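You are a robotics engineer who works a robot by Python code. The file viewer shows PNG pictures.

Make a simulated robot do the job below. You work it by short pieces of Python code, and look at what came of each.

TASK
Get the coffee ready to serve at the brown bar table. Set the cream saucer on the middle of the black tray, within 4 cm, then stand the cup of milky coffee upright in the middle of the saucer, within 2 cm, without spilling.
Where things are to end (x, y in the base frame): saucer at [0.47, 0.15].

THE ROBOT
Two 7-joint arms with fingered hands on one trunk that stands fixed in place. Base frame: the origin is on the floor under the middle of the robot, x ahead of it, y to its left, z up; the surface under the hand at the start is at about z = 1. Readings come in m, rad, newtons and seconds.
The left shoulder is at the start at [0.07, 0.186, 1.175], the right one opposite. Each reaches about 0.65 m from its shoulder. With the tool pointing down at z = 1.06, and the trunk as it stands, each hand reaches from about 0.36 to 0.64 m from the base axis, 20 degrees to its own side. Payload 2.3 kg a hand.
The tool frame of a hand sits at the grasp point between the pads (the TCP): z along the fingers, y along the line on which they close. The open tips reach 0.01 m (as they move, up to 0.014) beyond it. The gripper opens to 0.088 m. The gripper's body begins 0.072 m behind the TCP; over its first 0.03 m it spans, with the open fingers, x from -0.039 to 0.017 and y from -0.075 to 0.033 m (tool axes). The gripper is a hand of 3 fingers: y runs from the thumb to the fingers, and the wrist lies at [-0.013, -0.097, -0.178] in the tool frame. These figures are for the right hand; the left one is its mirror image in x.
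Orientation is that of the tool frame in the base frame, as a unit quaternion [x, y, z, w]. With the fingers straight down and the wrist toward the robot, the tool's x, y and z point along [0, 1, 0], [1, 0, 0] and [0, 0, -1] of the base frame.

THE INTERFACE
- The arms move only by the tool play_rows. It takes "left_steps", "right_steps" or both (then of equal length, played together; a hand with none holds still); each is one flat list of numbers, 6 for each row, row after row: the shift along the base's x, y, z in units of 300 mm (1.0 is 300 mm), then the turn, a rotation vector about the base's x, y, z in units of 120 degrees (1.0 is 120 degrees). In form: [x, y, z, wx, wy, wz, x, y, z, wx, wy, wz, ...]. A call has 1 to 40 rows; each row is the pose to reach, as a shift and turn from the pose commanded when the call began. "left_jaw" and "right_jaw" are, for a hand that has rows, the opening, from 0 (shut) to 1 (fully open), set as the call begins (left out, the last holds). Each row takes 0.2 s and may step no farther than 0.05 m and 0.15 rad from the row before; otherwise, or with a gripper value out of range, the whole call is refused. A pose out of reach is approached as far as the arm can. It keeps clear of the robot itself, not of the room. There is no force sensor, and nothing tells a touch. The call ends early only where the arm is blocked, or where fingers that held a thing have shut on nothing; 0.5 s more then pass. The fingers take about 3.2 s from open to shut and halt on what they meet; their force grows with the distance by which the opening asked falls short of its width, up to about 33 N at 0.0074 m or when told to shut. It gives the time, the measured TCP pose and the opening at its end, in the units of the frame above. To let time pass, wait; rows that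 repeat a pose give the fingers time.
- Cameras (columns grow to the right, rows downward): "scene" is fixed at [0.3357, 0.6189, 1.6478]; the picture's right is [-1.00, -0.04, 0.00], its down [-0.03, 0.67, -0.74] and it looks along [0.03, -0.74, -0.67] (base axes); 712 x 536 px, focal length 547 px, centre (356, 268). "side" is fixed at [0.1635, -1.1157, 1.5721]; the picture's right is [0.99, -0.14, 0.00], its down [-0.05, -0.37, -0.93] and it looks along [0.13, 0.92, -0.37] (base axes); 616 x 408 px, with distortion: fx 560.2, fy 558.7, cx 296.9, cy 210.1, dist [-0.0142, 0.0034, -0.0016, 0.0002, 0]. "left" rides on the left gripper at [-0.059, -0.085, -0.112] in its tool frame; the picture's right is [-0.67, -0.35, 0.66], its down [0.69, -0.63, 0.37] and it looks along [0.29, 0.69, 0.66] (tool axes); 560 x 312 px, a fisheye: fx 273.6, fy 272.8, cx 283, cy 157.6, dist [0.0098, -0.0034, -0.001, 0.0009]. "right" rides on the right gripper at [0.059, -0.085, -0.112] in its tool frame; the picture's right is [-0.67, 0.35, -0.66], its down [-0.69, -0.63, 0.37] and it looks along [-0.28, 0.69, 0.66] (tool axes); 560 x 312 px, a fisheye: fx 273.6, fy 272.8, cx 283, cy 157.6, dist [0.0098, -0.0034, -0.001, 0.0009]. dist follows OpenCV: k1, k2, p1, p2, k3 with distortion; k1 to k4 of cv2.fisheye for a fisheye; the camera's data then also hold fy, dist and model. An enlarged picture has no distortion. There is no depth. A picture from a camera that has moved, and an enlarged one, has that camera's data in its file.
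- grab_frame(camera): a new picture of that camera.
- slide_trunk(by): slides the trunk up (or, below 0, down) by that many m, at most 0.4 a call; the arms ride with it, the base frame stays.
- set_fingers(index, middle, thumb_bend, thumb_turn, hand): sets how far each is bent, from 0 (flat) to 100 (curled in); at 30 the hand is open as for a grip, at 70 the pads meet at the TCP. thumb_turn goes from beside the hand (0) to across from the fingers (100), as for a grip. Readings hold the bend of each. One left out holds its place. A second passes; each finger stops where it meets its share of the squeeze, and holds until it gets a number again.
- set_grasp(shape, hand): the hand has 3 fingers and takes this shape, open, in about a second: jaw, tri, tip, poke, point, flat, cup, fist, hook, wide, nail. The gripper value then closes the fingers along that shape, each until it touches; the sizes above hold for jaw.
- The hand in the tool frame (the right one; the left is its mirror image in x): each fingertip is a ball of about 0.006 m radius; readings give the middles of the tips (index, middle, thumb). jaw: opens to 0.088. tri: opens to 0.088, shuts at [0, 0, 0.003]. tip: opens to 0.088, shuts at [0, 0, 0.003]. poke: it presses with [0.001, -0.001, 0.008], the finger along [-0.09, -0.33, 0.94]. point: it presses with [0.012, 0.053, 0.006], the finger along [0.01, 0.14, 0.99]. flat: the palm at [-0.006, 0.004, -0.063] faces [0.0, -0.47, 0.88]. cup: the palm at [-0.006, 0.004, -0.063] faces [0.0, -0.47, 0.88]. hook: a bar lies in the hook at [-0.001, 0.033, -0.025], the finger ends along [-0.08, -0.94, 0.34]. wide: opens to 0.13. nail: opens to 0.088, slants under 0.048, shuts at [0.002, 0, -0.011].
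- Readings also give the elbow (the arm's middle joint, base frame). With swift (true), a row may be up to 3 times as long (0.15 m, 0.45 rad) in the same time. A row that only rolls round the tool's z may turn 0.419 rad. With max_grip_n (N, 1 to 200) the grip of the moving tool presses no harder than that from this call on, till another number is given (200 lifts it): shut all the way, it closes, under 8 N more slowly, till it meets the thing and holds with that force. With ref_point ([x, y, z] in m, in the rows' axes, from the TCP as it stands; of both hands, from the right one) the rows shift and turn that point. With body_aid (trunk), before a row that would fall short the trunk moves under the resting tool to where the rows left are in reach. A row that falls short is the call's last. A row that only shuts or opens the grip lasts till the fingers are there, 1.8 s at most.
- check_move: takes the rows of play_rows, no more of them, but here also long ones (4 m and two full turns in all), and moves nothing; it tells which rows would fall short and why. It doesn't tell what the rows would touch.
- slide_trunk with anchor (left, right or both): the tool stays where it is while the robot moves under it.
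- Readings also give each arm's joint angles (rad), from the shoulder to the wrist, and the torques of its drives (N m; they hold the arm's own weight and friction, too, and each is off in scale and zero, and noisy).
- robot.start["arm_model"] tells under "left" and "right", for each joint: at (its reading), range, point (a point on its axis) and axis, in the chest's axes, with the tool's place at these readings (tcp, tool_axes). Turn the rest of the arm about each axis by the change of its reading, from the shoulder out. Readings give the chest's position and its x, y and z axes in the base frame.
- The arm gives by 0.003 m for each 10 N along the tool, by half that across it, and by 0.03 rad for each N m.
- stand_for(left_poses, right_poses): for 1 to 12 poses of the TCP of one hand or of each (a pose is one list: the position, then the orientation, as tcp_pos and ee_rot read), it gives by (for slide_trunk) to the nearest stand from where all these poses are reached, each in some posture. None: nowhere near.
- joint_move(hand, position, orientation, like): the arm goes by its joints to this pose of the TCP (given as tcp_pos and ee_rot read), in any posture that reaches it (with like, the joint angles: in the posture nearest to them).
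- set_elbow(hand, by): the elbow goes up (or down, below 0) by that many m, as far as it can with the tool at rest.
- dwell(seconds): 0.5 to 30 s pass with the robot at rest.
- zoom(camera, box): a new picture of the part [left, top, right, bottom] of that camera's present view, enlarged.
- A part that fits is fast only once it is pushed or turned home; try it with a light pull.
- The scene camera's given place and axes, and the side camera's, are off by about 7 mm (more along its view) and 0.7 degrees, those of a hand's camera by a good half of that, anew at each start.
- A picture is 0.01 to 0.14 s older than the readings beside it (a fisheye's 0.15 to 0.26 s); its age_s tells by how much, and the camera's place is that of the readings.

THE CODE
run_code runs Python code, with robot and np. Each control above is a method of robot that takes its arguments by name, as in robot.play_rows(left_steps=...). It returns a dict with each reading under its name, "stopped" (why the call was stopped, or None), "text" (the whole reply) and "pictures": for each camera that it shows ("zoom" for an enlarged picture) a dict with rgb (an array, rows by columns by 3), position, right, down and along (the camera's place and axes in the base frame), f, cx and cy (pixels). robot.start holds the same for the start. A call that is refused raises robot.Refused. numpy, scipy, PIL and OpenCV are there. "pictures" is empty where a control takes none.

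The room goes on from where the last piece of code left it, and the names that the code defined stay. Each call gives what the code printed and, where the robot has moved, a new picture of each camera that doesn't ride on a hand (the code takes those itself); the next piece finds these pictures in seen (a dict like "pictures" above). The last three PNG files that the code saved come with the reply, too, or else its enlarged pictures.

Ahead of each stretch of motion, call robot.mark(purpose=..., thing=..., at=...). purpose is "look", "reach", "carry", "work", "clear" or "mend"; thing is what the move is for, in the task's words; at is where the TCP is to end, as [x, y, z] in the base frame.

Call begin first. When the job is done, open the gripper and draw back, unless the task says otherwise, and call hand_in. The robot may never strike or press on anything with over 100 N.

Request:
begin()

```text
The code runs in /workdir/runs/start0.
time: 0.0
left_tcp_pos: [0.3274, 0.035, 1.2981]
left_ee_rot: [0.707, 0.708, -0.001, -0.001]
left_opening: 0.0876
left_shape: jaw
left_bend: [30.0, 30.0, 30.0, 97.0]
left_fingertips: [[-0.0049, 0.0497, 0.0019], [0.0094, 0.0502, 0.0031], [0.0002, -0.0506, 0.0013]]
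left_joint angles: [2.686, 0.286, 1.538, 1.405, 2.0, 1.74, -1.991]
left_joint torques: [3.42, 0.82, 1.34, -1.7, -0.32, -0.15, 0.04]
left_elbow: [0.1695, 0.2294, 1.3772]
right_tcp_pos: [0.3801, -0.2799, 1.1962]
right_ee_rot: [0.707, 0.707, -0.001, -0.001]
right_opening: 0.0875
right_shape: jaw
right_bend: [30.0, 30.0, 30.0, 97.0]
right_fingertips: [[0.0053, 0.0491, 0.0025], [-0.0088, 0.0504, 0.0032], [0.0005, -0.0495, 0.0008]]
right_joint angles: [2.971, -0.239, -0.738, 1.813, 0.846, -0.955, -1.011]
right_joint torques: [3.48, -1.03, -0.8, -2.47, 0.23, 0.17, 0.04]
right_elbow: [0.1248, -0.1462, 1.395]
trunk travel left (down, up): [-0.733, 0.107]
chest position: [0.0033, -0.0, 1.1751]
chest axes: [[1.0, 0.0, -0.0034], [0.0, 1.0, 0.0007], [0.0034, -0.0007, 1.0]]
at 0 s; pictures: scene, side
```

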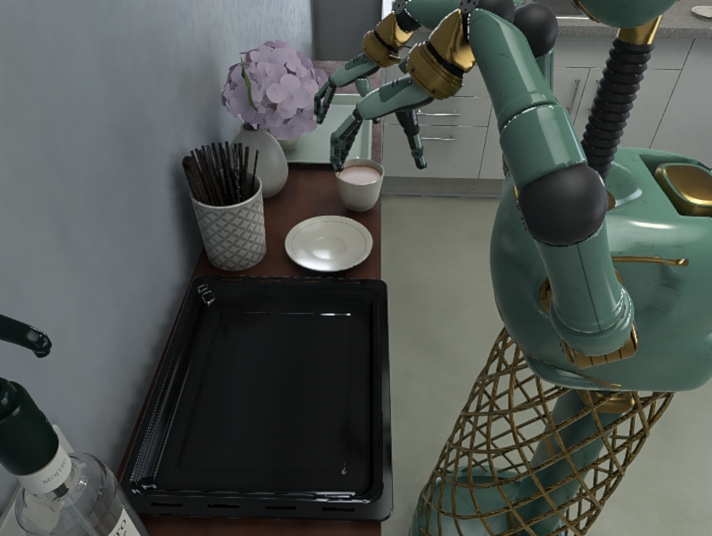

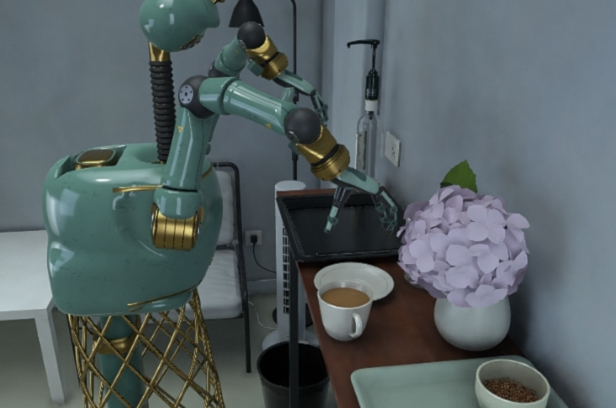

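```python
from PIL import Image
import cv2, json
print(robot.start.keys())
for k,v in robot.start['pictures'].items():
    print(k, {a:b for a,b in v.items() if a!='rgb'})
z1 = robot.zoom(camera='scene', box=[270,140,400,290])
z2 = robot.zoom(camera='side', box=[300,245,410,355])
for n,z in (('z1',z1),('z2',z2)):
    p=z['pictures']['zoom']
    print(p['rgb'].shape,{a:b for a,b in p.items() if a!='rgb'})
    Image.fromarray(p['rgb']).save(n+'.png')
print(robot.start['arm_model'])
```

```text
dict_keys(['stopped', 'text', 'time', 'left_tcp_pos', 'left_ee_rot', 'left_opening', 'left_shape', 'left_bend', 'left_fingertips', 'left_joint angles', 'left_joint torques', 'left_elbow', 'right_tcp_pos', 'right_ee_rot', 'right_opening', 'right_shape', 'right_bend', 'right_fingertips', 'right_joint angles', 'right_joint torques', 'right_elbow', 'trunk travel left (down, up)', 'chest position', 'chest axes', 'pictures', 'arm_model'])
scene {'position': array([0.3357, 0.6189, 1.6478]), 'right': array([-0.9993, -0.038 ,  0.    ]), 'down': array([-0.0254,  0.6689, -0.7429]), 'along': array([ 0.0282, -0.7424, -0.6694]), 'f': 546.7, 'cx': 356.0, 'cy': 268.0, 'age_s': 0.054}
right {'position': array([ 0.2959, -0.2214,  1.3078]), 'right': array([ 0.3505, -0.6699,  0.6544]), 'down': array([-0.6295, -0.6859, -0.365 ]), 'along': array([ 0.6934, -0.2841, -0.6622]), 'f': 273.6, 'cx': 283.0, 'cy': 157.6, 'fy': 272.8, 'dist': array([ 0.0098, -0.0034, -0.001 ,  0.0009]), 'model': 'fisheye', 'age_s': 0.216}
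left {'position': array([ 0.2416, -0.0248,  1.4101]), 'right': array([-0.348 , -0.6696, -0.6561]), 'down': array([-0.63  ,  0.6854, -0.3653]), 'along': array([ 0.6942,  0.2862, -0.6603]), 'f': 273.6, 'cx': 283.0, 'cy': 157.6, 'fy': 272.8, 'dist': array([ 0.0098, -0.0034, -0.001 ,  0.0009]), 'model': 'fisheye', 'age_s': 0.164}
side {'position': array([ 0.1635, -1.1157,  1.5721]), 'right': array([ 0.9899, -0.1416,  0.    ]), 'down': array([-0.0528, -0.3695, -0.9277]), 'along': array([ 0.1313,  0.9184, -0.3733]), 'f': 560.2, 'cx': 296.9, 'cy': 210.1, 'fy': 558.7, 'dist': array([-0.0142,  0.0034, -0.0016,  0.0002,  0.    ]), 'model': 'radial', 'age_s': 0.041}
(536, 712, 3) {'position': array([0.3357, 0.6189, 1.6478]), 'right': array([-0.9993, -0.038 ,  0.    ]), 'down': array([-0.0254,  0.6689, -0.7429]), 'along': array([ 0.0282, -0.7424, -0.6694]), 'f': 1953.7, 'cx': 431.0, 'cy': 457.4, 'age_s': 0.054}
(411, 616, 3) {'position': array([ 0.1635, -1.1157,  1.5721]), 'right': array([ 0.9899, -0.1416,  0.    ]), 'down': array([-0.0528, -0.3695, -0.9277]), 'along': array([ 0.1313,  0.9184, -0.3733]), 'f': 2078.5, 'cx': 91.9, 'cy': -130.1, 'age_s': 0.041}
{'left': {'at': [2.68693, 0.28588, 1.53833, 1.40551, 2.0005, 1.73957, -1.99212], 'range': [[-1.15192, 2.96706], [-0.40143, 2.56563], [-2.56563, 2.56563], [0.03491, 2.51327], [-2.86234, 2.86234], [-2.00713, 2.00713], [-3.00197, 3.00197]], 'point': [[0.0661, 0.133, -0.0002], [0.0661, 0.1867, -0.0002], [0.0948, 0.2061, 0.0591], [0.1653, 0.2293, 0.2028], [0.189, 0.1786, 0.2471], [0.2205, 0.0495, 0.3016], [0.2538, 0.0494, 0.2578]], 'axis': [[0.0, -1.0, 0.0007], [-0.8999, 0.0003, 0.4362], [-0.4185, -0.2827, -0.8631], [0.8954, 0.0309, -0.4442], [-0.219, 0.8991, -0.3789], [0.7255, 0.4097, 0.5529], [-0.6064, 0.0007, 0.7952]], 'slides': [False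, False, False, False, False, False, False], 'tcp': [0.3184, 0.0366, 0.1243], 'tool_axes': [[-0.0003, 1.0, -0.0011], [1.0, 0.0003, 0.0057], [0.0057, -0.0011, -1.0]]}, 'right': {'at': [2.9709, -0.23894, -0.73775, 1.81287, 0.84596, -0.95435, -1.01072], 'range': [[-1.15192, 2.96706], [-0.40143, 2.56563], [-2.56563, 2.56563], [0.03491, 2.51327], [-2.86234, 2.86234], [-2.00713, 2.00713], [-3.00197, 3.00197]], 'point': [[0.0661, -0.1314, 0.0], [0.0661, -0.1851, 0.0001], [0.0772, -0.1689, 0.0658], [0.1205, -0.1459, 0.22], [0.1753, -0.1909, 0.2283], [0.2751, -0.2902, 0.2001], [0.3085, -0.2903, 0.1564]], 'axis': [[0.0, -1.0, 0.0007], [0.986, -0.0001, -0.1666], [0.1618, 0.2372, 0.9579], [0.6341, 0.7188, -0.2851], [0.6953, -0.6914, -0.1965], [-0.6737, -0.5317, -0.5133], [0.6063, -0.0005, -0.7953]], 'slides': [False, False, False, False, False, False, False], 'tcp': [0.373, -0.2777, 0.0228], 'tool_axes': [[0.0, 1.0, -0.0007], [1.0, 0.0, 0.0056], [0.0056, -0.0007, -1.0]]}}
at 0 s; pictures: z1.png, z2.png
```

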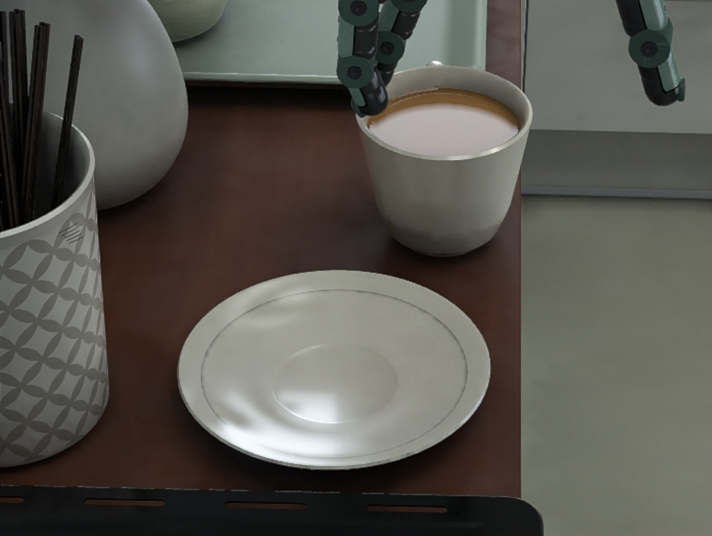

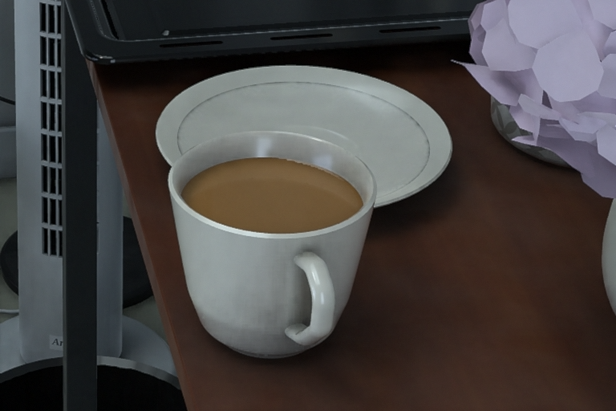

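```python
P0={}
for c in ('left','right','scene','side'):
    P0[c]=robot.grab_frame(camera=c)['pictures'][c]
for c in ('left','right'):
    Image.fromarray(P0[c]['rgb']).resize((1120,624),Image.LANCZOS).save(c+'.png')
```

```text
at 0 s; pictures: left.png, right.png
```

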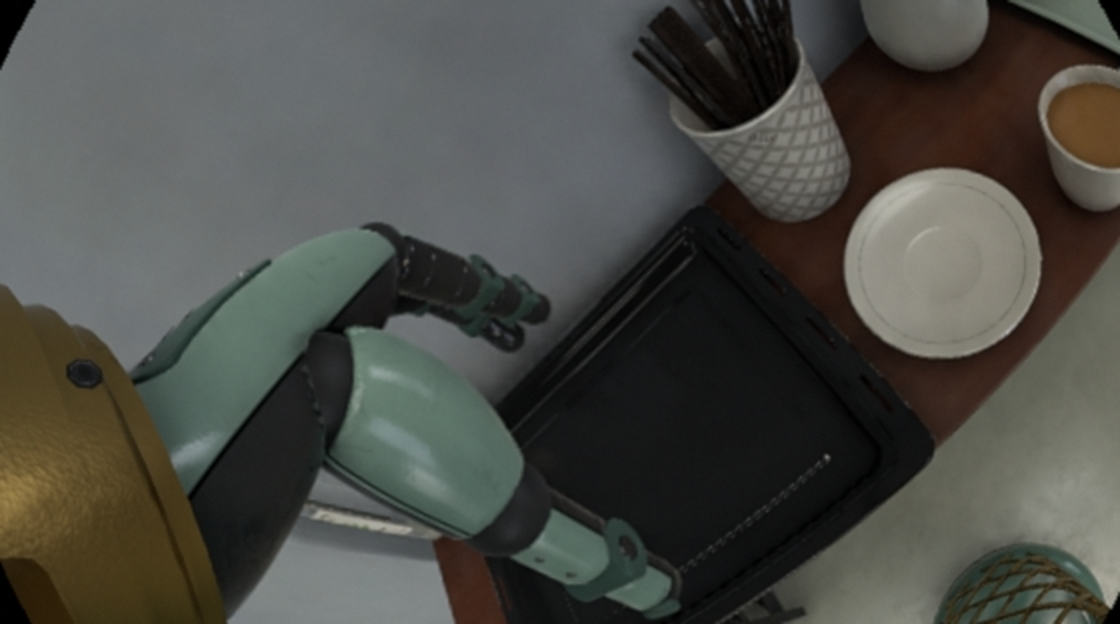

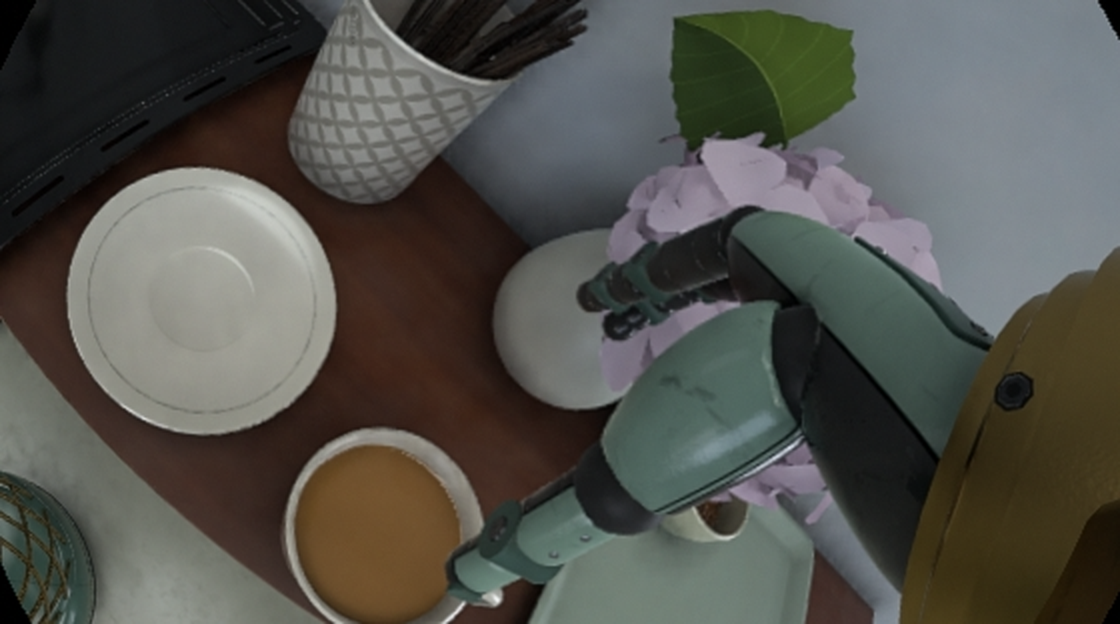

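```python
from scipy.spatial.transform import Rotation as Rot
from scipy.optimize import least_squares
def proj(cam, P):
    P=np.atleast_2d(np.array(P,float))
    R=np.array([cam['right'],cam['down'],cam['along']])
    q=(P-cam['position'])@R.T
    x=q[:,0]/q[:,2]; y=q[:,1]/q[:,2]
    m=cam.get('model'); fx=cam['f']; fy=cam.get('fy',fx)
    if m=='fisheye':
        r=np.hypot(q[:,0],q[:,1]); th=np.arctan2(r,q[:,2]); k=cam['dist']
        td=th*(1+k[0]*th**2+k[1]*th**4+k[2]*th**6+k[3]*th**8)
        x=q[:,0]/r*td; y=q[:,1]/r*td
    elif m=='radial':
        k1,k2,p1,p2,k3=cam['dist']; r2=x*x+y*y; s=1+k1*r2+k2*r2**2+k3*r2**3
        x,y=x*s+2*p1*x*y+p2*(r2+2*x*x), y*s+p1*(r2+2*y*y)+2*p2*x*y
    return np.c_[fx*x+cam['cx'], fy*y+cam['cy']]
def ray(cam, uv):
    uv=np.atleast_2d(np.array(uv,float)); m=cam.get('model'); fx=cam['f']; fy=cam.get('fy',fx)
    K=np.array([[fx,0,cam['cx']],[0,fy,cam['cy']],[0,0,1]])
    if m=='fisheye': xy=cv2.fisheye.undistortPoints(uv[:,None,:],K,np.array(cam['dist']))[:,0]
    elif m=='radial': xy=cv2.undistortPoints(uv[:,None,:],K,np.array(cam['dist']))[:,0]
    else: xy=np.c_[(uv[:,0]-cam['cx'])/fx,(uv[:,1]-cam['cy'])/fy]
    R=np.array([cam['right'],cam['down'],cam['along']])
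    d=np.c_[xy,np.ones(len(xy))]@R
    return d/np.linalg.norm(d,axis=1)[:,None]
def onz(cam,uv,z):
    d=ray(cam,uv); t=(z-cam['position'][2])/d[:,2]
    return cam['position']+d*t[:,None]
def tri(obs):
    A=np.zeros((3,3)); b=np.zeros(3)
    for c,uv in obs:
        d=ray(c,uv)[0]; M=np.eye(3)-np.outer(d,d); A+=M; b+=M@c['position']
    p=np.linalg.solve(A,b)
    return p,[np.linalg.norm((np.eye(3)-np.outer(ray(c,uv)[0],ray(c,uv)[0]))@(p-c['position'])) for c,uv in obs]
def Z(cam,box,name=None):
    p=robot.zoom(camera=cam,box=box)['pictures']['zoom']
    if name: Image.fromarray(p['rgb']).save(name+'.png')
    return p
zs=z1['pictures']['zoom']; zd=z2['pictures']['zoom']
zr=Z('right',[20,70,260,312],'zr')
zl=Z('left',[400,20,560,190],'zl')
print(zr['rgb'].shape, zl['rgb'].shape)
print({a:b for a,b in zr.items() if a!='rgb'})
print(tri([(P0['left'],[471,131]),(P0['right'],[100.5,150]),(zs,[335,383])]))
```

```text
(560, 560, 3) (560, 560, 3)
{'position': array([ 0.2959, -0.2214,  1.3078]), 'right': array([ 0.3505, -0.6699,  0.6544]), 'down': array([-0.6295, -0.6859, -0.365 ]), 'along': array([ 0.6934, -0.2841, -0.6622]), 'f': 341.3, 'cx': 588.7, 'cy': 192.0, 'age_s': 0.216}
(array([ 0.41307195, -0.14977989,  1.0011528 ]), [np.float64(0.003725594632796043), np.float64(0.002394875243353342), np.float64(0.002860319188304886)])
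at 0 s; pictures: zr.png, zl.png
```

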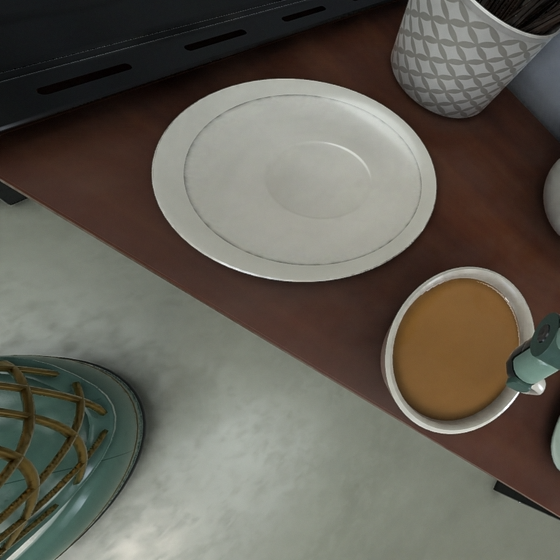

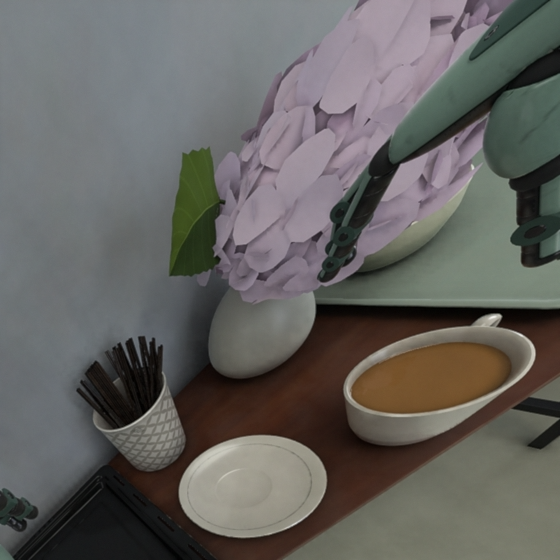

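```python
from scipy import ndimage as ndi
def circ(c,r,n=120):
    a=np.linspace(0,2*np.pi,n,endpoint=False)
    return np.c_[c[0]+r*np.cos(a),c[1]+r*np.sin(a),np.full(n,c[2])]
def contour(cam,seed,thr):
    g=cam['rgb'].astype(float)[:,:,1]
    m=ndi.binary_fill_holes(g>thr); m=ndi.binary_opening(m,iterations=2); l,_=ndi.label(m); m=l==l[seed[1],seed[0]]
    cs,_=cv2.findContours(m.astype(np.uint8),cv2.RETR_EXTERNAL,cv2.CHAIN_APPROX_NONE)
    return max(cs,key=len)[:,0,:].astype(float)
cs=contour(zs,(335,383),80); cr=contour(zr,(300,180),85); cl=contour(zl,(250,490),85)
cd=np.array([[156,130],[160,113],[175,96],[200,81],[240,69],[290,65],[340,70],[390,83],[425,103],[446,126],[452,148],[444,170],[420,190],[390,203],[162,155]],float)
obsS=[(zs,cs),(zr,cr),(zl,cl),(zd,cd)]
def fitone(cam,pts,z):
    P=onz(cam,pts,z)
    f=least_squares(lambda p:np.hypot(P[:,0]-p[0],P[:,1]-p[1])-p[2],[P[:,0].mean(),P[:,1].mean(),.05],loss='soft_l1',f_scale=.001)
    return f.x.round(4),np.std(f.fun).round(5)
for z in (1.005,1.01,1.015,1.02,1.025):
    print(z,[fitone(c,p,z) for c,p in obsS])
cupS=np.array([[357,120],[362,134],[380,147],[410,157],[445,160],[480,156],[510,145],[528,128],[533,110],[524,90],[500,75],[470,67],[440,65],[405,70]],float)
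cupD=np.array([[168,182],[175,202],[200,220],[235,233],[275,238],[315,235],[350,222],[372,203],[376,186],[367,165],[340,146],[305,134],[265,130],[225,135],[190,151],[174,166]],float)
cupR=np.array([[470,267],[440,273],[412,294],[392,325],[384,360],[390,395],[412,422],[445,433],[480,427],[510,405],[534,330],[527,300],[505,277]],float)
cupL=np.array([[344,388],[352,366],[380,347],[420,333],[470,326],[510,328],[531,340],[535,355],[521,378],[485,401],[440,414],[395,418],[360,410]],float)
obsC=[(zs,cupS),(zr,cupR),(zl,cupL),(zd,cupD)]
for z in (1.065,1.07,1.075,1.08,1.085,1.09):
    print(z,[fitone(c,p,z) for c,p in obsC])
```

```text
1.005 [(array([ 0.416 , -0.1649,  0.081 ]), np.float64(0.00044)), (array([ 0.417 , -0.1491,  0.0829]), np.float64(0.00025)), (array([ 0.4156, -0.1481,  0.0819]), np.float64(0.0005)), (array([ 0.4232, -0.1259,  0.0824]), np.float64(0.00057))]
1.01 [(array([ 0.4154, -0.1588,  0.0804]), np.float64(0.00043)), (array([ 0.415 , -0.1503,  0.0816]), np.float64(0.00024)), (array([ 0.4134, -0.1466,  0.0809]), np.float64(0.00049)), (array([ 0.421 , -0.1346,  0.0816]), np.float64(0.00057))]
1.015 [(array([ 0.4147, -0.1527,  0.0798]), np.float64(0.00043)), (array([ 0.413 , -0.1515,  0.0802]), np.float64(0.00024)), (array([ 0.4113, -0.1451,  0.0799]), np.float64(0.00049)), (array([ 0.4187, -0.1433,  0.0809]), np.float64(0.00056))]
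1.02 [(array([ 0.4141, -0.1467,  0.0791]), np.float64(0.00043)), (array([ 0.411 , -0.1527,  0.0788]), np.float64(0.00024)), (array([ 0.4091, -0.1435,  0.0789]), np.float64(0.00048)), (array([ 0.4164, -0.1521,  0.0802]), np.float64(0.00056))]
1.025 [(array([ 0.4135, -0.1406,  0.0785]), np.float64(0.00042)), (array([ 0.409 , -0.1539,  0.0775]), np.float64(0.00023)), (array([ 0.407 , -0.142 ,  0.0779]), np.float64(0.00047)), (array([ 0.4141, -0.1608,  0.0794]), np.float64(0.00055))]
1.065 [(array([ 0.364 , -0.3146,  0.0494]), np.float64(0.00055)), (array([ 0.3644, -0.3033,  0.0513]), np.float64(0.00055)), (array([ 0.363 , -0.2996,  0.0506]), np.float64(0.00102)), (array([ 0.3705, -0.274 ,  0.0496]), np.float64(0.00069))]
1.07 [(array([ 0.3637, -0.3066,  0.049 ]), np.float64(0.00055)), (array([ 0.363 , -0.3016,  0.0502]), np.float64(0.00053)), (array([ 0.3612, -0.2956,  0.0499]), np.float64(0.001)), (array([ 0.3685, -0.2823,  0.0491]), np.float64(0.00068))]
1.075 [(array([ 0.3635, -0.2986,  0.0486]), np.float64(0.00054)), (array([ 0.3615, -0.2999,  0.0492]), np.float64(0.00052)), (array([ 0.3595, -0.2916,  0.0491]), np.float64(0.00099)), (array([ 0.3664, -0.2906,  0.0486]), np.float64(0.00067))]
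1.08 [(array([ 0.3632, -0.2906,  0.0481]), np.float64(0.00054)), (array([ 0.3601, -0.2982,  0.0481]), np.float64(0.00051)), (array([ 0.3577, -0.2877,  0.0484]), np.float64(0.00097)), (array([ 0.3644, -0.2989,  0.0481]), np.float64(0.00067))]
1.085 [(array([ 0.363 , -0.2826,  0.0477]), np.float64(0.00053)), (array([ 0.3587, -0.2965,  0.0471]), np.float64(0.0005)), (array([ 0.356 , -0.2837,  0.0477]), np.float64(0.00096)), (array([ 0.3623, -0.3072,  0.0476]), np.float64(0.00066))]
1.09 [(array([ 0.3628, -0.2745,  0.0473]), np.float64(0.00053)), (array([ 0.3573, -0.2948,  0.046 ]), np.float64(0.00049)), (array([ 0.3542, -0.2797,  0.0469]), np.float64(0.00094)), (array([ 0.3603, -0.3155,  0.0471]), np.float64(0.00065))]
at 0 s; pictures: none, as the robot has not moved
```

```python
zt=Z('scene',[100,260,420,536],'zt')
zt2=Z('side',[265,180,415,280],'zt2')
zh=Z('side',[290,110,420,240],'zh')
```

```text
at 0 s; pictures: zt.png, zt2.png, zh.png
```

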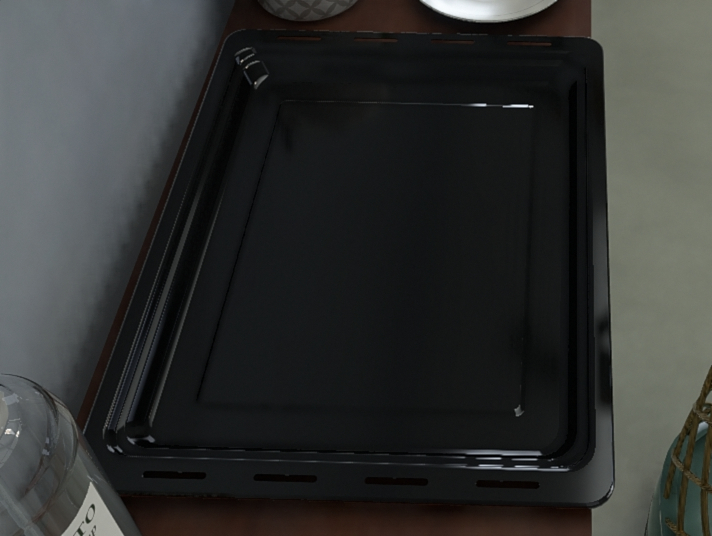

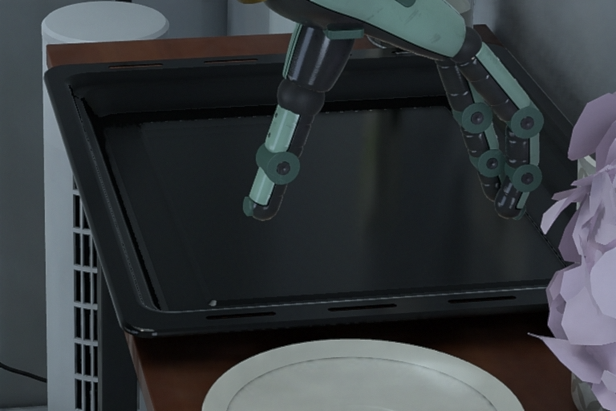

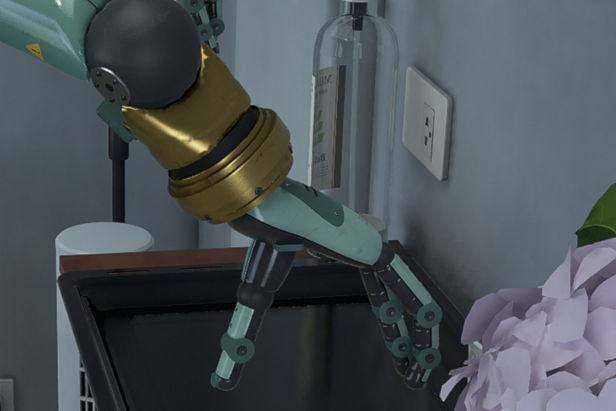

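```python
S=robot.start
def tips(r,h):
    R=Rot.from_quat(r[h+'_ee_rot']); return R.apply(np.array(r[h+'_fingertips']))+np.array(r[h+'_tcp_pos'])
print(tips(S,'right'), proj(zt2,tips(S,'right')))
print(tips(S,'left'), proj(zs,tips(S,'left')))
def gam(im,g=0.45): return (255*(im/255.)**g).astype(np.uint8)
def show(cam,name,pts=(),g=1,scale=1,lines=()):
    im=gam(cam['rgb'],g).copy()
    if scale!=1: im=cv2.resize(im,None,fx=scale,fy=scale,interpolation=cv2.INTER_CUBIC)
    cols=[(255,0,0),(0,255,0),(0,128,255),(255,255,0),(255,0,255),(0,255,255)]
    for i,P in enumerate(pts):
        for u in proj(cam,P):
            u=(u+.5)*scale-.5
            if np.all(np.abs(u)<5000): cv2.circle(im,(int(round(u[0])),int(round(u[1]))),1,cols[i%6],-1)
    Image.fromarray(im).save(name+'.png')
show(zt,'zt',g=.45,scale=1.5,pts=[[[.47,.15,1.0]]])
show(zt2,'zt2',g=.45,scale=1.5,pts=[tips(S,'right')])
show(P0['left'],'left',g=.5,scale=2,pts=[tips(S,'left')])
```

```text
[[ 0.42919273 -0.2746      1.19356111]
 [ 0.43049075 -0.2887      1.19285744]
 [ 0.33059793 -0.2794      1.19554003]] [[479.06053523 186.8703512 ]
 [491.74223287 201.90660563]
 [247.1272709  200.77581667]]
[[0.37710131 0.03017025 1.2960595 ]
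 [0.3775777  0.04447094 1.29485812]
 [0.2767963  0.03512848 1.29694304]] [[375.89875833  70.1231651 ]
 [372.08533537  95.14757606]
 [668.53443915  81.26135561]]
at 0 s; pictures: zt.png, zt2.png, left.png
```

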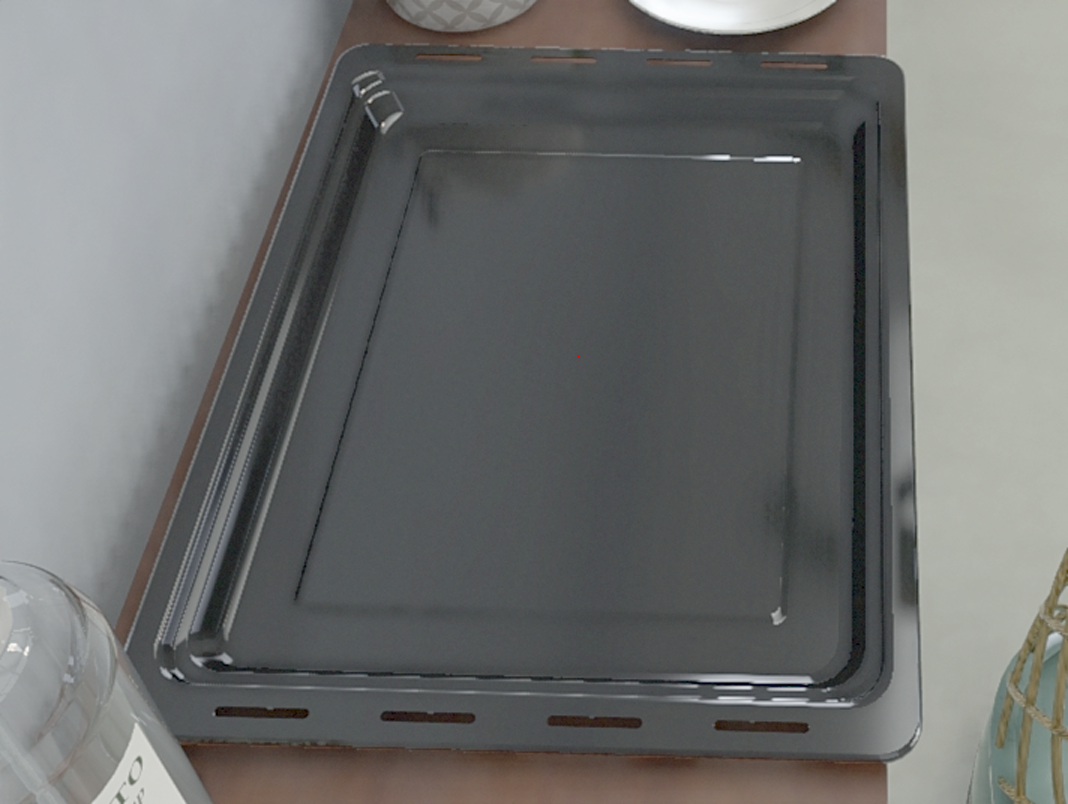

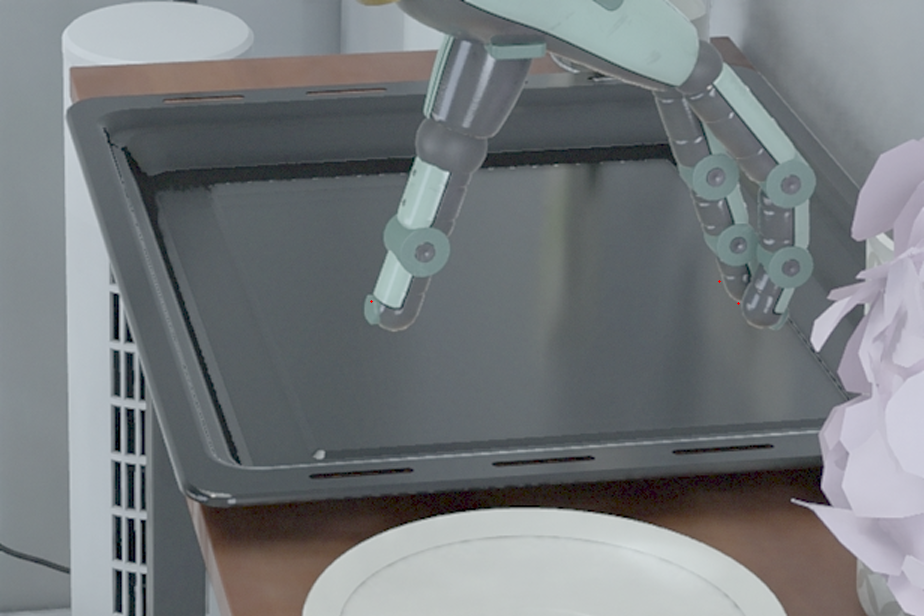

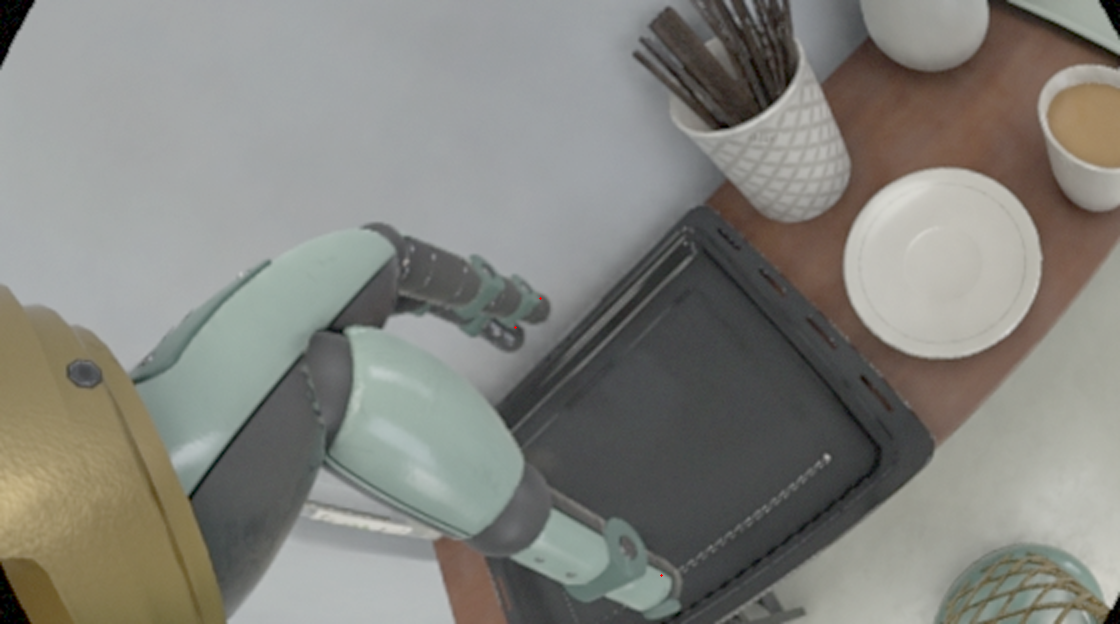

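```python
za=Z('scene',[305,70,440,180],'za')
zb=Z('side',[280,80,345,135],'zb')
print(proj(za,tips(S,'right')),proj(za,tips(S,'left')),proj(zb,tips(S,'left')))
zc=Z('right',[205,120,345,312],'zc')
print(proj(zc,tips(S,'right')))
```

```text
[[112.26064584 243.64625555]
 [112.02062187 227.43183607]
 [383.41160791 237.26244811]] [[200.46296876 436.7024334 ]
 [195.26291752 470.82616439]
 [599.50617768 451.8906677 ]] [[364.94451315 341.75737029]
 [357.55256137 334.3127831 ]
 [ 10.99063147 346.35601231]]
[[333.79410399  78.12448405]
 [368.1923862  112.75222481]
 [167.09489673 460.99642569]]
at 0 s; pictures: za.png, zb.png, zc.png
```

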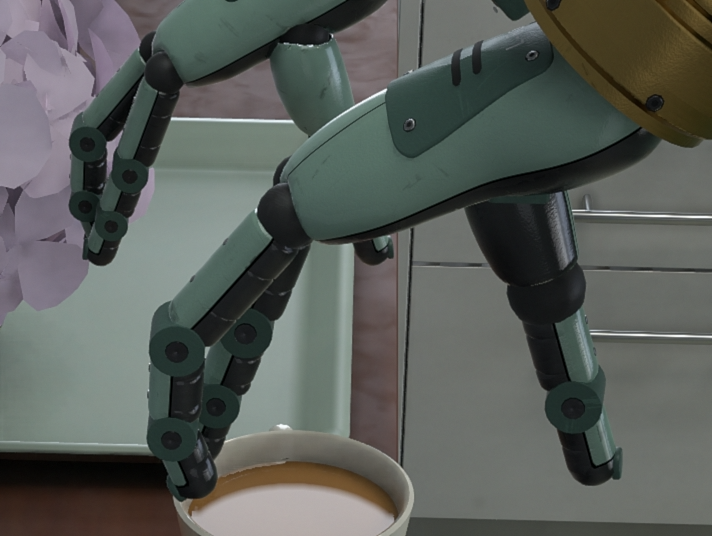

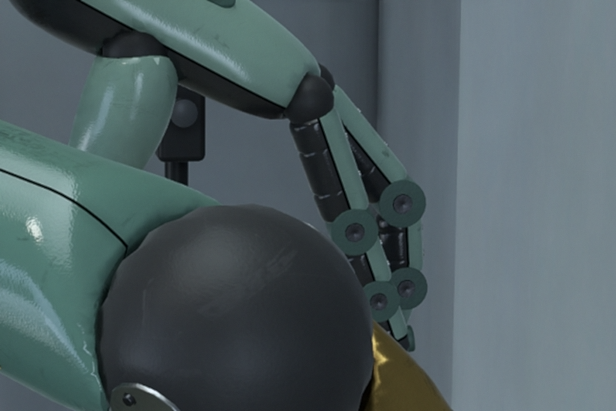

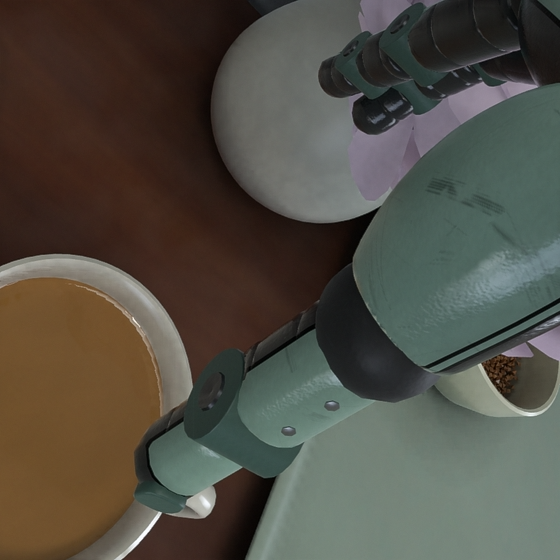

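```python
def corr(cam,d):
    c=dict(cam); R=Rot.from_rotvec(d[3:6]); c['position']=cam['position']+d[:3]
    for k in ('right','down','along'): c[k]=R.apply(cam[k])
    return c
tR=tips(S,'right'); tL=tips(S,'left')
names=['scene','side','left','right']
known=[('scene',za,tR[0],[101,252]),('scene',za,tR[2],[372,250]),('scene',za,tL[1],[194,477]),('scene',za,tL[2],[590,463]),
       ('side',zt2,tR[2],[263.5,206]),('side',zt2,tR[1],[508,205]),
       ('right',zc,tR[0],[339,77]),('right',zc,tR[1],[372,114]),('right',zc,tR[2],[170,461]),
       ('left',P0['left'],tL[0],[267.5,153.5]),('left',P0['left'],tL[1],[254.5,168.5]),('left',P0['left'],tL[2],[330,292])]
# free points: tray slots (centres), inner highlight
free=[[('scene',zt,[793/1.5,65/1.5]),('side',zt2,[361/1.5,473/1.5]),('right',zr,[85,79]),('left',P0['left'],[438,196])],
      [('scene',zt,[679/1.5,62.5/1.5]),('side',zt2,[543/1.5,461/1.5]),('right',zr,[216,39]),('left',P0['left'],[410.5,165.5])],
      [('scene',zt,[564/1.5,60/1.5]),('side',zt2,[723/1.5,449/1.5]),('right',zr,[304,13.5]),('left',P0['left'],[385.5,140])],
      [('scene',zt,[761/1.5,726/1.5]),('side',zt2,[204/1.5,98/1.5])],
      [('scene',zt,[594/1.5,721.5/1.5]),('side',zt2,[346/1.5,91/1.5])]]
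edge=[('scene',zs,[[522,5],[521.5,250],[521,490]]),('scene',zt,[[591,530]]),('side',zd,[[92,68],[140,240],[187,405]]),('side',zt2,[[49,47]]),('right',zr,[[0,181],[280,350],[555,516]]),('left',P0['left'],[[470,221],[520,171],[555,123]])]
circs=[[('scene',zs,cs[::40]),('right',zr,cr[::35]),('left',zl,cl[::20]),('side',zd,cd)],
       [('scene',zs,cupS),('right',zr,cupR),('left',zl,cupL),('side',zd,cupD)]]
f0=[tri([(c,u) for n,c,u in o])[0] for o in free]
x0=np.r_[np.zeros(24),np.ravel(f0),.413,-.15,1.017,.08,.362,-.295,1.077,.0485,.32,0,1.0]
def res(x):
    D={n:x[6*i:6*i+6] for i,n in enumerate(names)}; r=[]
    for n in names:
        s=1 if n in('scene','side') else .55
        r+=list(D[n][:3]/(.005*s))+list(D[n][3:]/(.008*s))
    def pr(n,c,P,u,s):
        c=corr(c,D[n]); d=ray(c,u)[0]; v=P-c['position']; return list((v-d*(v@d))/s)
    for n,c,P,u in known: r+=pr(n,c,P,u,.001)
    for i,o in enumerate(free):
        for n,c,u in o: r+=pr(n,c,x[24+3*i:27+3*i],u,.001)
    k=24+3*len(free)
    for j,o in enumerate(circs):
        p=x[k+4*j:k+4*j+4]
        for n,c,u in o:
            P=onz(corr(c,D[n]),u,p[2]); r+=list((np.hypot(P[:,0]-p[0],P[:,1]-p[1])-p[3])/.001)
    e=x[k+8:]
    for n,c,u in edge:
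        P=onz(corr(c,D[n]),u,e[2]); r+=list((P[:,0]-e[0]-e[1]*P[:,1])/.001)
    return np.array(r)
f=least_squares(res,x0,loss='soft_l1',x_scale=.01)
np.set_printoptions(precision=4,suppress=True,linewidth=150)
x=f.x; sd=np.sqrt(np.diag(np.linalg.inv(f.jac.T@f.jac)))
print(np.std(f.fun)); print(x[:24].reshape(4,6)); print(x[24:39].reshape(-1,3)); print(x[39:47].reshape(2,4)); print(x[47:]); print(sd[39:])
DC={n:x[6*i:6*i+6] for i,n in enumerate(names)}
```

```text
0.5899325500775905
[[ 0.0041  0.0019  0.0021 -0.0023  0.0065 -0.0057]
 [-0.0017  0.0034  0.0037 -0.0044 -0.0022  0.006 ]
 [ 0.0017 -0.0026  0.0022 -0.0084  0.0049  0.0001]
 [-0.0014  0.0012  0.0013  0.0037  0.0003 -0.0011]]
[[ 0.3684 -0.0417  1.0226]
 [ 0.4346 -0.0413  1.023 ]
 [ 0.5007 -0.0407  1.023 ]
 [ 0.3653  0.3382  1.0222]
 [ 0.4313  0.3389  1.0222]]
[[ 0.41   -0.1502  1.0204  0.0795]
 [ 0.3587 -0.2961  1.0804  0.0484]]
[0.3142 0.0043 0.9949]
[0.0008 0.0008 0.001  0.0003 0.0006 0.0008 0.0008 0.0002 0.001  0.0026 0.0033]
at 0 s; pictures: none, as the robot has not moved
```

```python
zcs=corr(Z('scene',[325,150,395,218]),DC['scene']); zcd=corr(Z('side',[305,275,385,347]),DC['side'])
zss=corr(Z('scene',[275,205,385,280]),DC['scene'])
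CUP=np.array([.3587,-.2961,1.0804]); SAU=np.array([.41,-.1502,1.0204])
show(zcs,'a',g=.6,scale=1.5,pts=[circ(CUP,.0484)])
show(zcd,'b',g=.6,scale=2,pts=[circ(CUP,.0484)])
show(zss,'c',g=.8,scale=1.5,pts=[circ(SAU,.0795)])
```

```text
at 0 s; pictures: a.png, b.png, c.png
```

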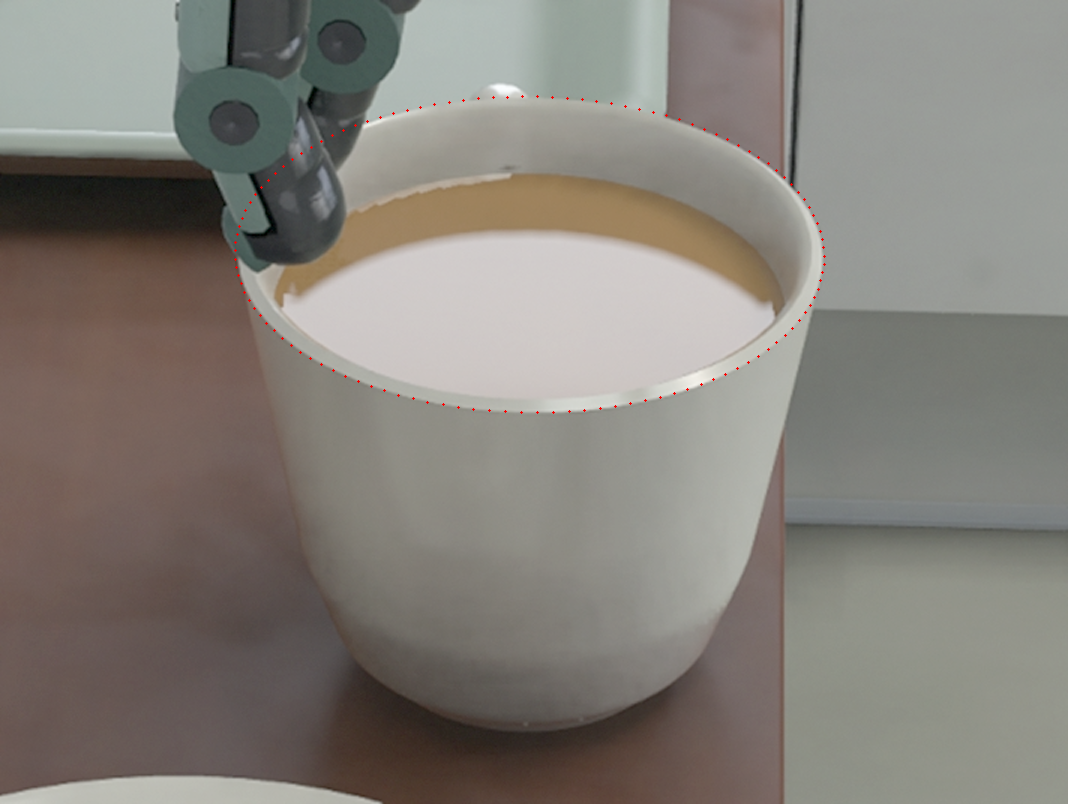

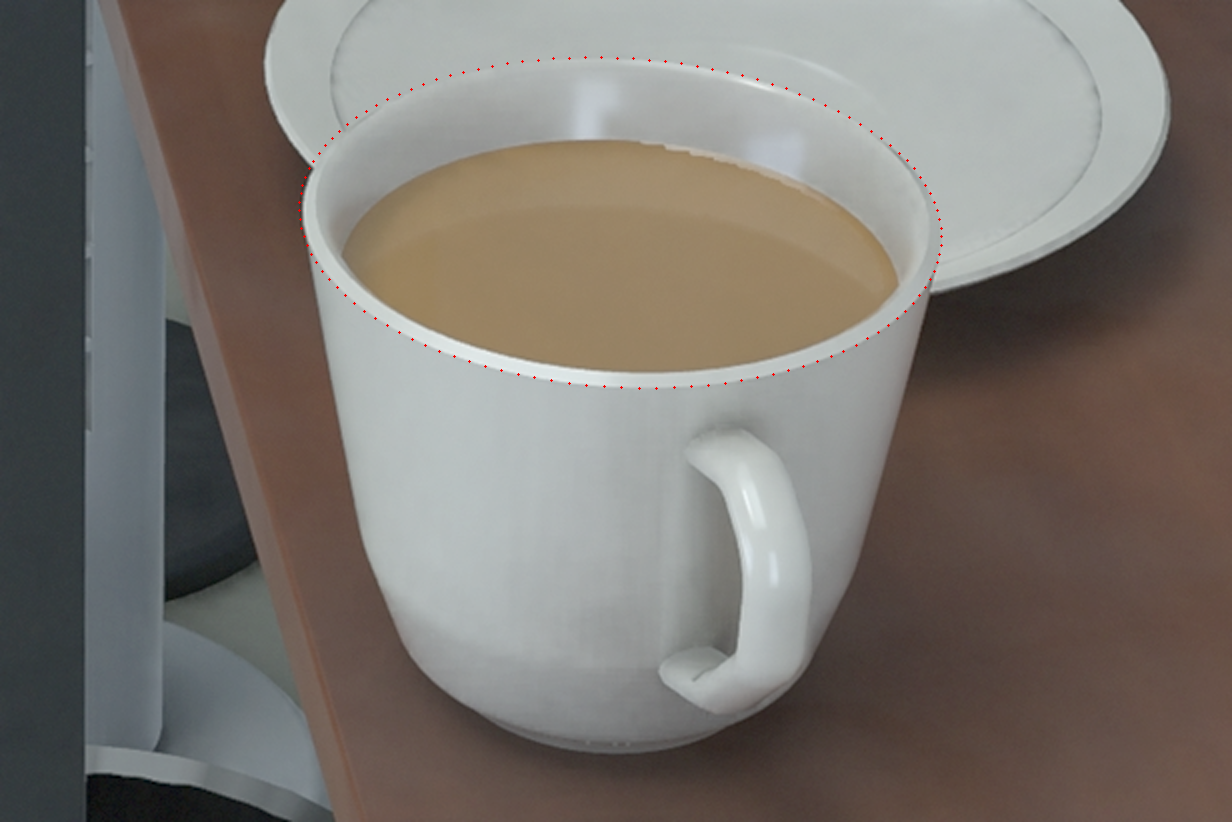

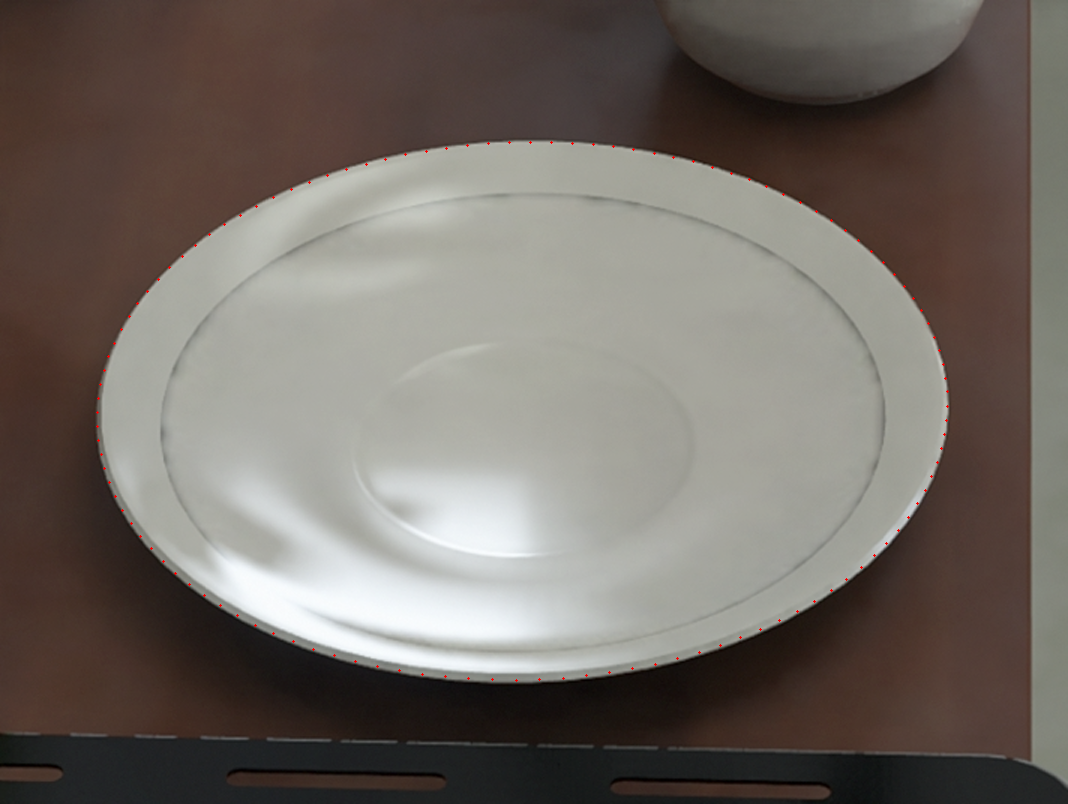

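```python
def coax(cam,uv,c):
    def r(p):
        P=onz(cam,uv,p[0]); return np.hypot(P[:,0]-c[0],P[:,1]-c[1])-p[1]
    f=least_squares(r,[1.01,.04]); return f.x, np.std(f.fun)
print('ring',coax(zss,np.array([[161,425],[885,410],[530,193],[520,651],[300,240],[790,265],[230,562],[800,568]])/1.5,SAU))
print('well',coax(zss,np.array([[355,455],[695,450],[520,341],[520,556],[400,377],[400,523],[660,385]])/1.5,SAU))
print('coffee',coax(zcd,np.array([[343,250],[400,186],[480,153],[590,139],[700,156],[810,195],[880,248],[898,282]])/2,CUP))
print('foot',coax(zcd,np.array([[492,720],[540,742],[620,753],[690,744],[725,728]])/2,CUP),coax(zcs,np.array([[432,710],[470,724],[525,731],[580,724],[620,711]])/1.5,CUP))
def sil(cam,uv,c):
    out=[]
    for d in ray(cam,uv):
        o=cam['position']; t=((c[:2]-o[:2])@d[:2])/(d[:2]@d[:2]); p=o+t*d
        out.append([p[2],np.linalg.norm(p[:2]-c[:2])])
    return np.array(out)
print(sil(zcd,np.array([[312,280],[335,400],[362,540],[385,600],[410,655],[925,320],[895,440],[858,565],[830,625]])/2,CUP))
print(sil(zcs,np.array([[258,330],[280,440],[305,555],[330,615],[355,660],[808,330],[778,450],[748,565],[722,620],[700,660]])/1.5,CUP))
ztc=corr(zt,DC['scene']); zt2c=corr(zt2,DC['side']); Lc=corr(P0['left'],DC['left']); Rc=corr(P0['right'],DC['right'])
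Sc=corr(P0['scene'],DC['scene']); Dc=corr(P0['side'],DC['side'])
print('tray floor corner',tri([(ztc,[798/1.5,160/1.5]),(zt2c,[319/1.5,455/1.5]),(Lc,[413.5,229])]))
print('tray floor corner2',tri([(ztc,[778/1.5,615/1.5]),(zt2c,[212/1.5,190/1.5])]))
print('tray floor corner3',tri([(ztc,[423/1.5,152/1.5]),(Lc,[345,143])]))
print('handle',tri([(zcs,[500/1.5,92/1.5]),(zcd,[765/2,480/2]),(corr(zl,DC['left']),[493,319])]))
print('holder', onz(Sc,[[237,270],[208,255],[266,250]],.997), tri([(Sc,[192,198]),(Lc,[335,55])]))
print('vase',onz(Dc,[[472,350],[433,322],[511,322]],1.03), onz(Rc,[[247,160],[290,204],[290,115]],1.05))
```

```text
ring (array([1.0166, 0.068 ]), np.float64(0.0005375881162145842))
well (array([1.0078, 0.0319]), np.float64(0.0002744429144777127))
coffee (array([1.0683, 0.0426]), np.float64(0.0006286617278126606))
foot (array([1.0014, 0.0258]), np.float64(0.0004109994219686544)) (array([1.0011, 0.025 ]), np.float64(0.00013841026864942695))
[[1.0675 0.0462]
 [1.0462 0.0423]
 [1.0209 0.0377]
 [1.0099 0.0339]
 [0.9998 0.0298]
 [1.0664 0.0468]
 [1.0448 0.0434]
 [1.0217 0.0389]
 [1.0103 0.0351]]
[[1.0655 0.0448]
 [1.0437 0.0414]
 [1.0203 0.0375]
 [1.0077 0.0334]
 [0.9982 0.0292]
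 [1.0669 0.0464]
 [1.043  0.0423]
 [1.0194 0.0381]
 [1.0077 0.034 ]
 [0.9991 0.0305]]
tray floor corner (array([0.3629, 0.0157, 1.0026]), [np.float64(0.001779374452478819), np.float64(0.0011418709593443088), np.float64(0.0021496817515877513)])
tray floor corner2 (array([0.3613, 0.2803, 1.0006]), [np.float64(0.0006069999777940339), np.float64(0.0006069999777939543)])
tray floor corner3 (array([0.5722, 0.0177, 1.0053]), [np.float64(0.00048329085140468123), np.float64(0.0004832908514046203)])
handle (array([ 0.3647, -0.3592,  1.0724]), [np.float64(0.0006404067405712921), np.float64(0.0019164218715260705), np.float64(0.0025187783753627957)])
holder [[ 0.5701 -0.0929  0.997 ]
 [ 0.631  -0.1315  0.997 ]
 [ 0.5272 -0.1499  0.997 ]] (array([ 0.6137, -0.084 ,  1.1468]), [np.float64(0.009027554623773719), np.float64(0.009027554623774024)])
vase [[ 0.5426 -0.4124  1.03  ]
 [ 0.5092 -0.3268  1.03  ]
 [ 0.6438 -0.3453  1.03  ]] [[ 0.5151 -0.2888  1.05  ]
 [ 0.5112 -0.3725  1.05  ]
 [ 0.647  -0.3047  1.05  ]]
at 0 s; pictures: none, as the robot has not moved
```

```python
zac=corr(za,DC['scene']); zcc=corr(zc,DC['right']); zhc=corr(zh,DC['side']); zbc=corr(zb,DC['side'])
def totool(r,h,P): return Rot.from_quat(r[h+'_ee_rot']).inv().apply(np.array(P)-np.array(r[h+'_tcp_pos']))
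def ony(cam,uv,y):
    d=ray(cam,uv); t=(y-cam['position'][1])/d[:,1]; return cam['position']+d*t[:,None]
for n,u,y in [('mMCP',(702,65),-.296),('mPIP',(790,184),-.299),('mDIP',(790,267),-.296),('mtip',(762,308),-.2887),('iPIP',(714,176),-.277),('iDIP',(737,245),-.279),
              ('tIP',(424,252),-.286),('tMCP',(452,145),-.277),('tCMC',(490,30),-.275),('ttip',(395,309),-.2794)]:
    print(n,totool(S,'right',ony(zt2c,np.array(u)/1.5,y)))
for n,u,y in [('mMCP',(287,215),.05),('mPIP',(176,351),.054),('mDIP',(171,440),.051),('mtip',(194,477),.0445),('iPIP',(246,334),.032),('iDIP',(216,407),.034),
              ('tIP',(573,407),.041),('tMCP',(546,290),.033),('ttip',(590,463),.035)]:
    print('L',n,totool(S,'left',ony(zac,u,y)))
p,e=tri([(zac,[162,72]),(Rc,[385,118])]);print('iMCP',totool(S,'right',p),e)
za2=corr(Z('side',[315,165,410,240]),DC['side']); show(za2,'a',g=.7,scale=2)
za3=corr(Z('scene',[170,20,400,280]),DC['scene']); show(za3,'b',g=.7,scale=1.5)
za4=corr(Z('side',[380,150,560,408]),DC['side']); show(za4,'c',g=.7,scale=1.5)
```

```text
mMCP [[-0.0161  0.0269 -0.0709]]
mPIP [[-0.0191  0.0522 -0.0374]]
mDIP [[-0.0161  0.0549 -0.012 ]]
mtip [[-0.0088  0.0504  0.003 ]]
iPIP [[ 0.0029  0.038  -0.0316]]
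iDIP [[ 0.0009  0.0452 -0.0118]]
tIP [[-0.0061 -0.0432 -0.0173]]
tMCP [[ 0.0029 -0.0346 -0.0441]]
tCMC [[ 0.0049 -0.0251 -0.0754]]
ttip [[ 0.0005 -0.0493  0.0019]]
L mMCP [[ 0.015   0.0261 -0.0712]]
L mPIP [[ 0.0189  0.0522 -0.038 ]]
L mDIP [[ 0.0159  0.0541 -0.0121]]
L mtip [[0.0094 0.0491 0.0022]]
L iPIP [[-0.0031  0.0364 -0.0308]]
L iDIP [[-0.0011  0.0439 -0.0116]]
L tIP [[ 0.0061 -0.0441 -0.0176]]
L tMCP [[-0.0019 -0.0359 -0.0447]]
L ttip [[ 0.0001 -0.0502  0.0017]]
iMCP [ 0.0073  0.0255 -0.0689] [np.float64(0.0020693745243558427), np.float64(0.002069374524356161)]
at 0 s; pictures: a.png, b.png, c.png
```

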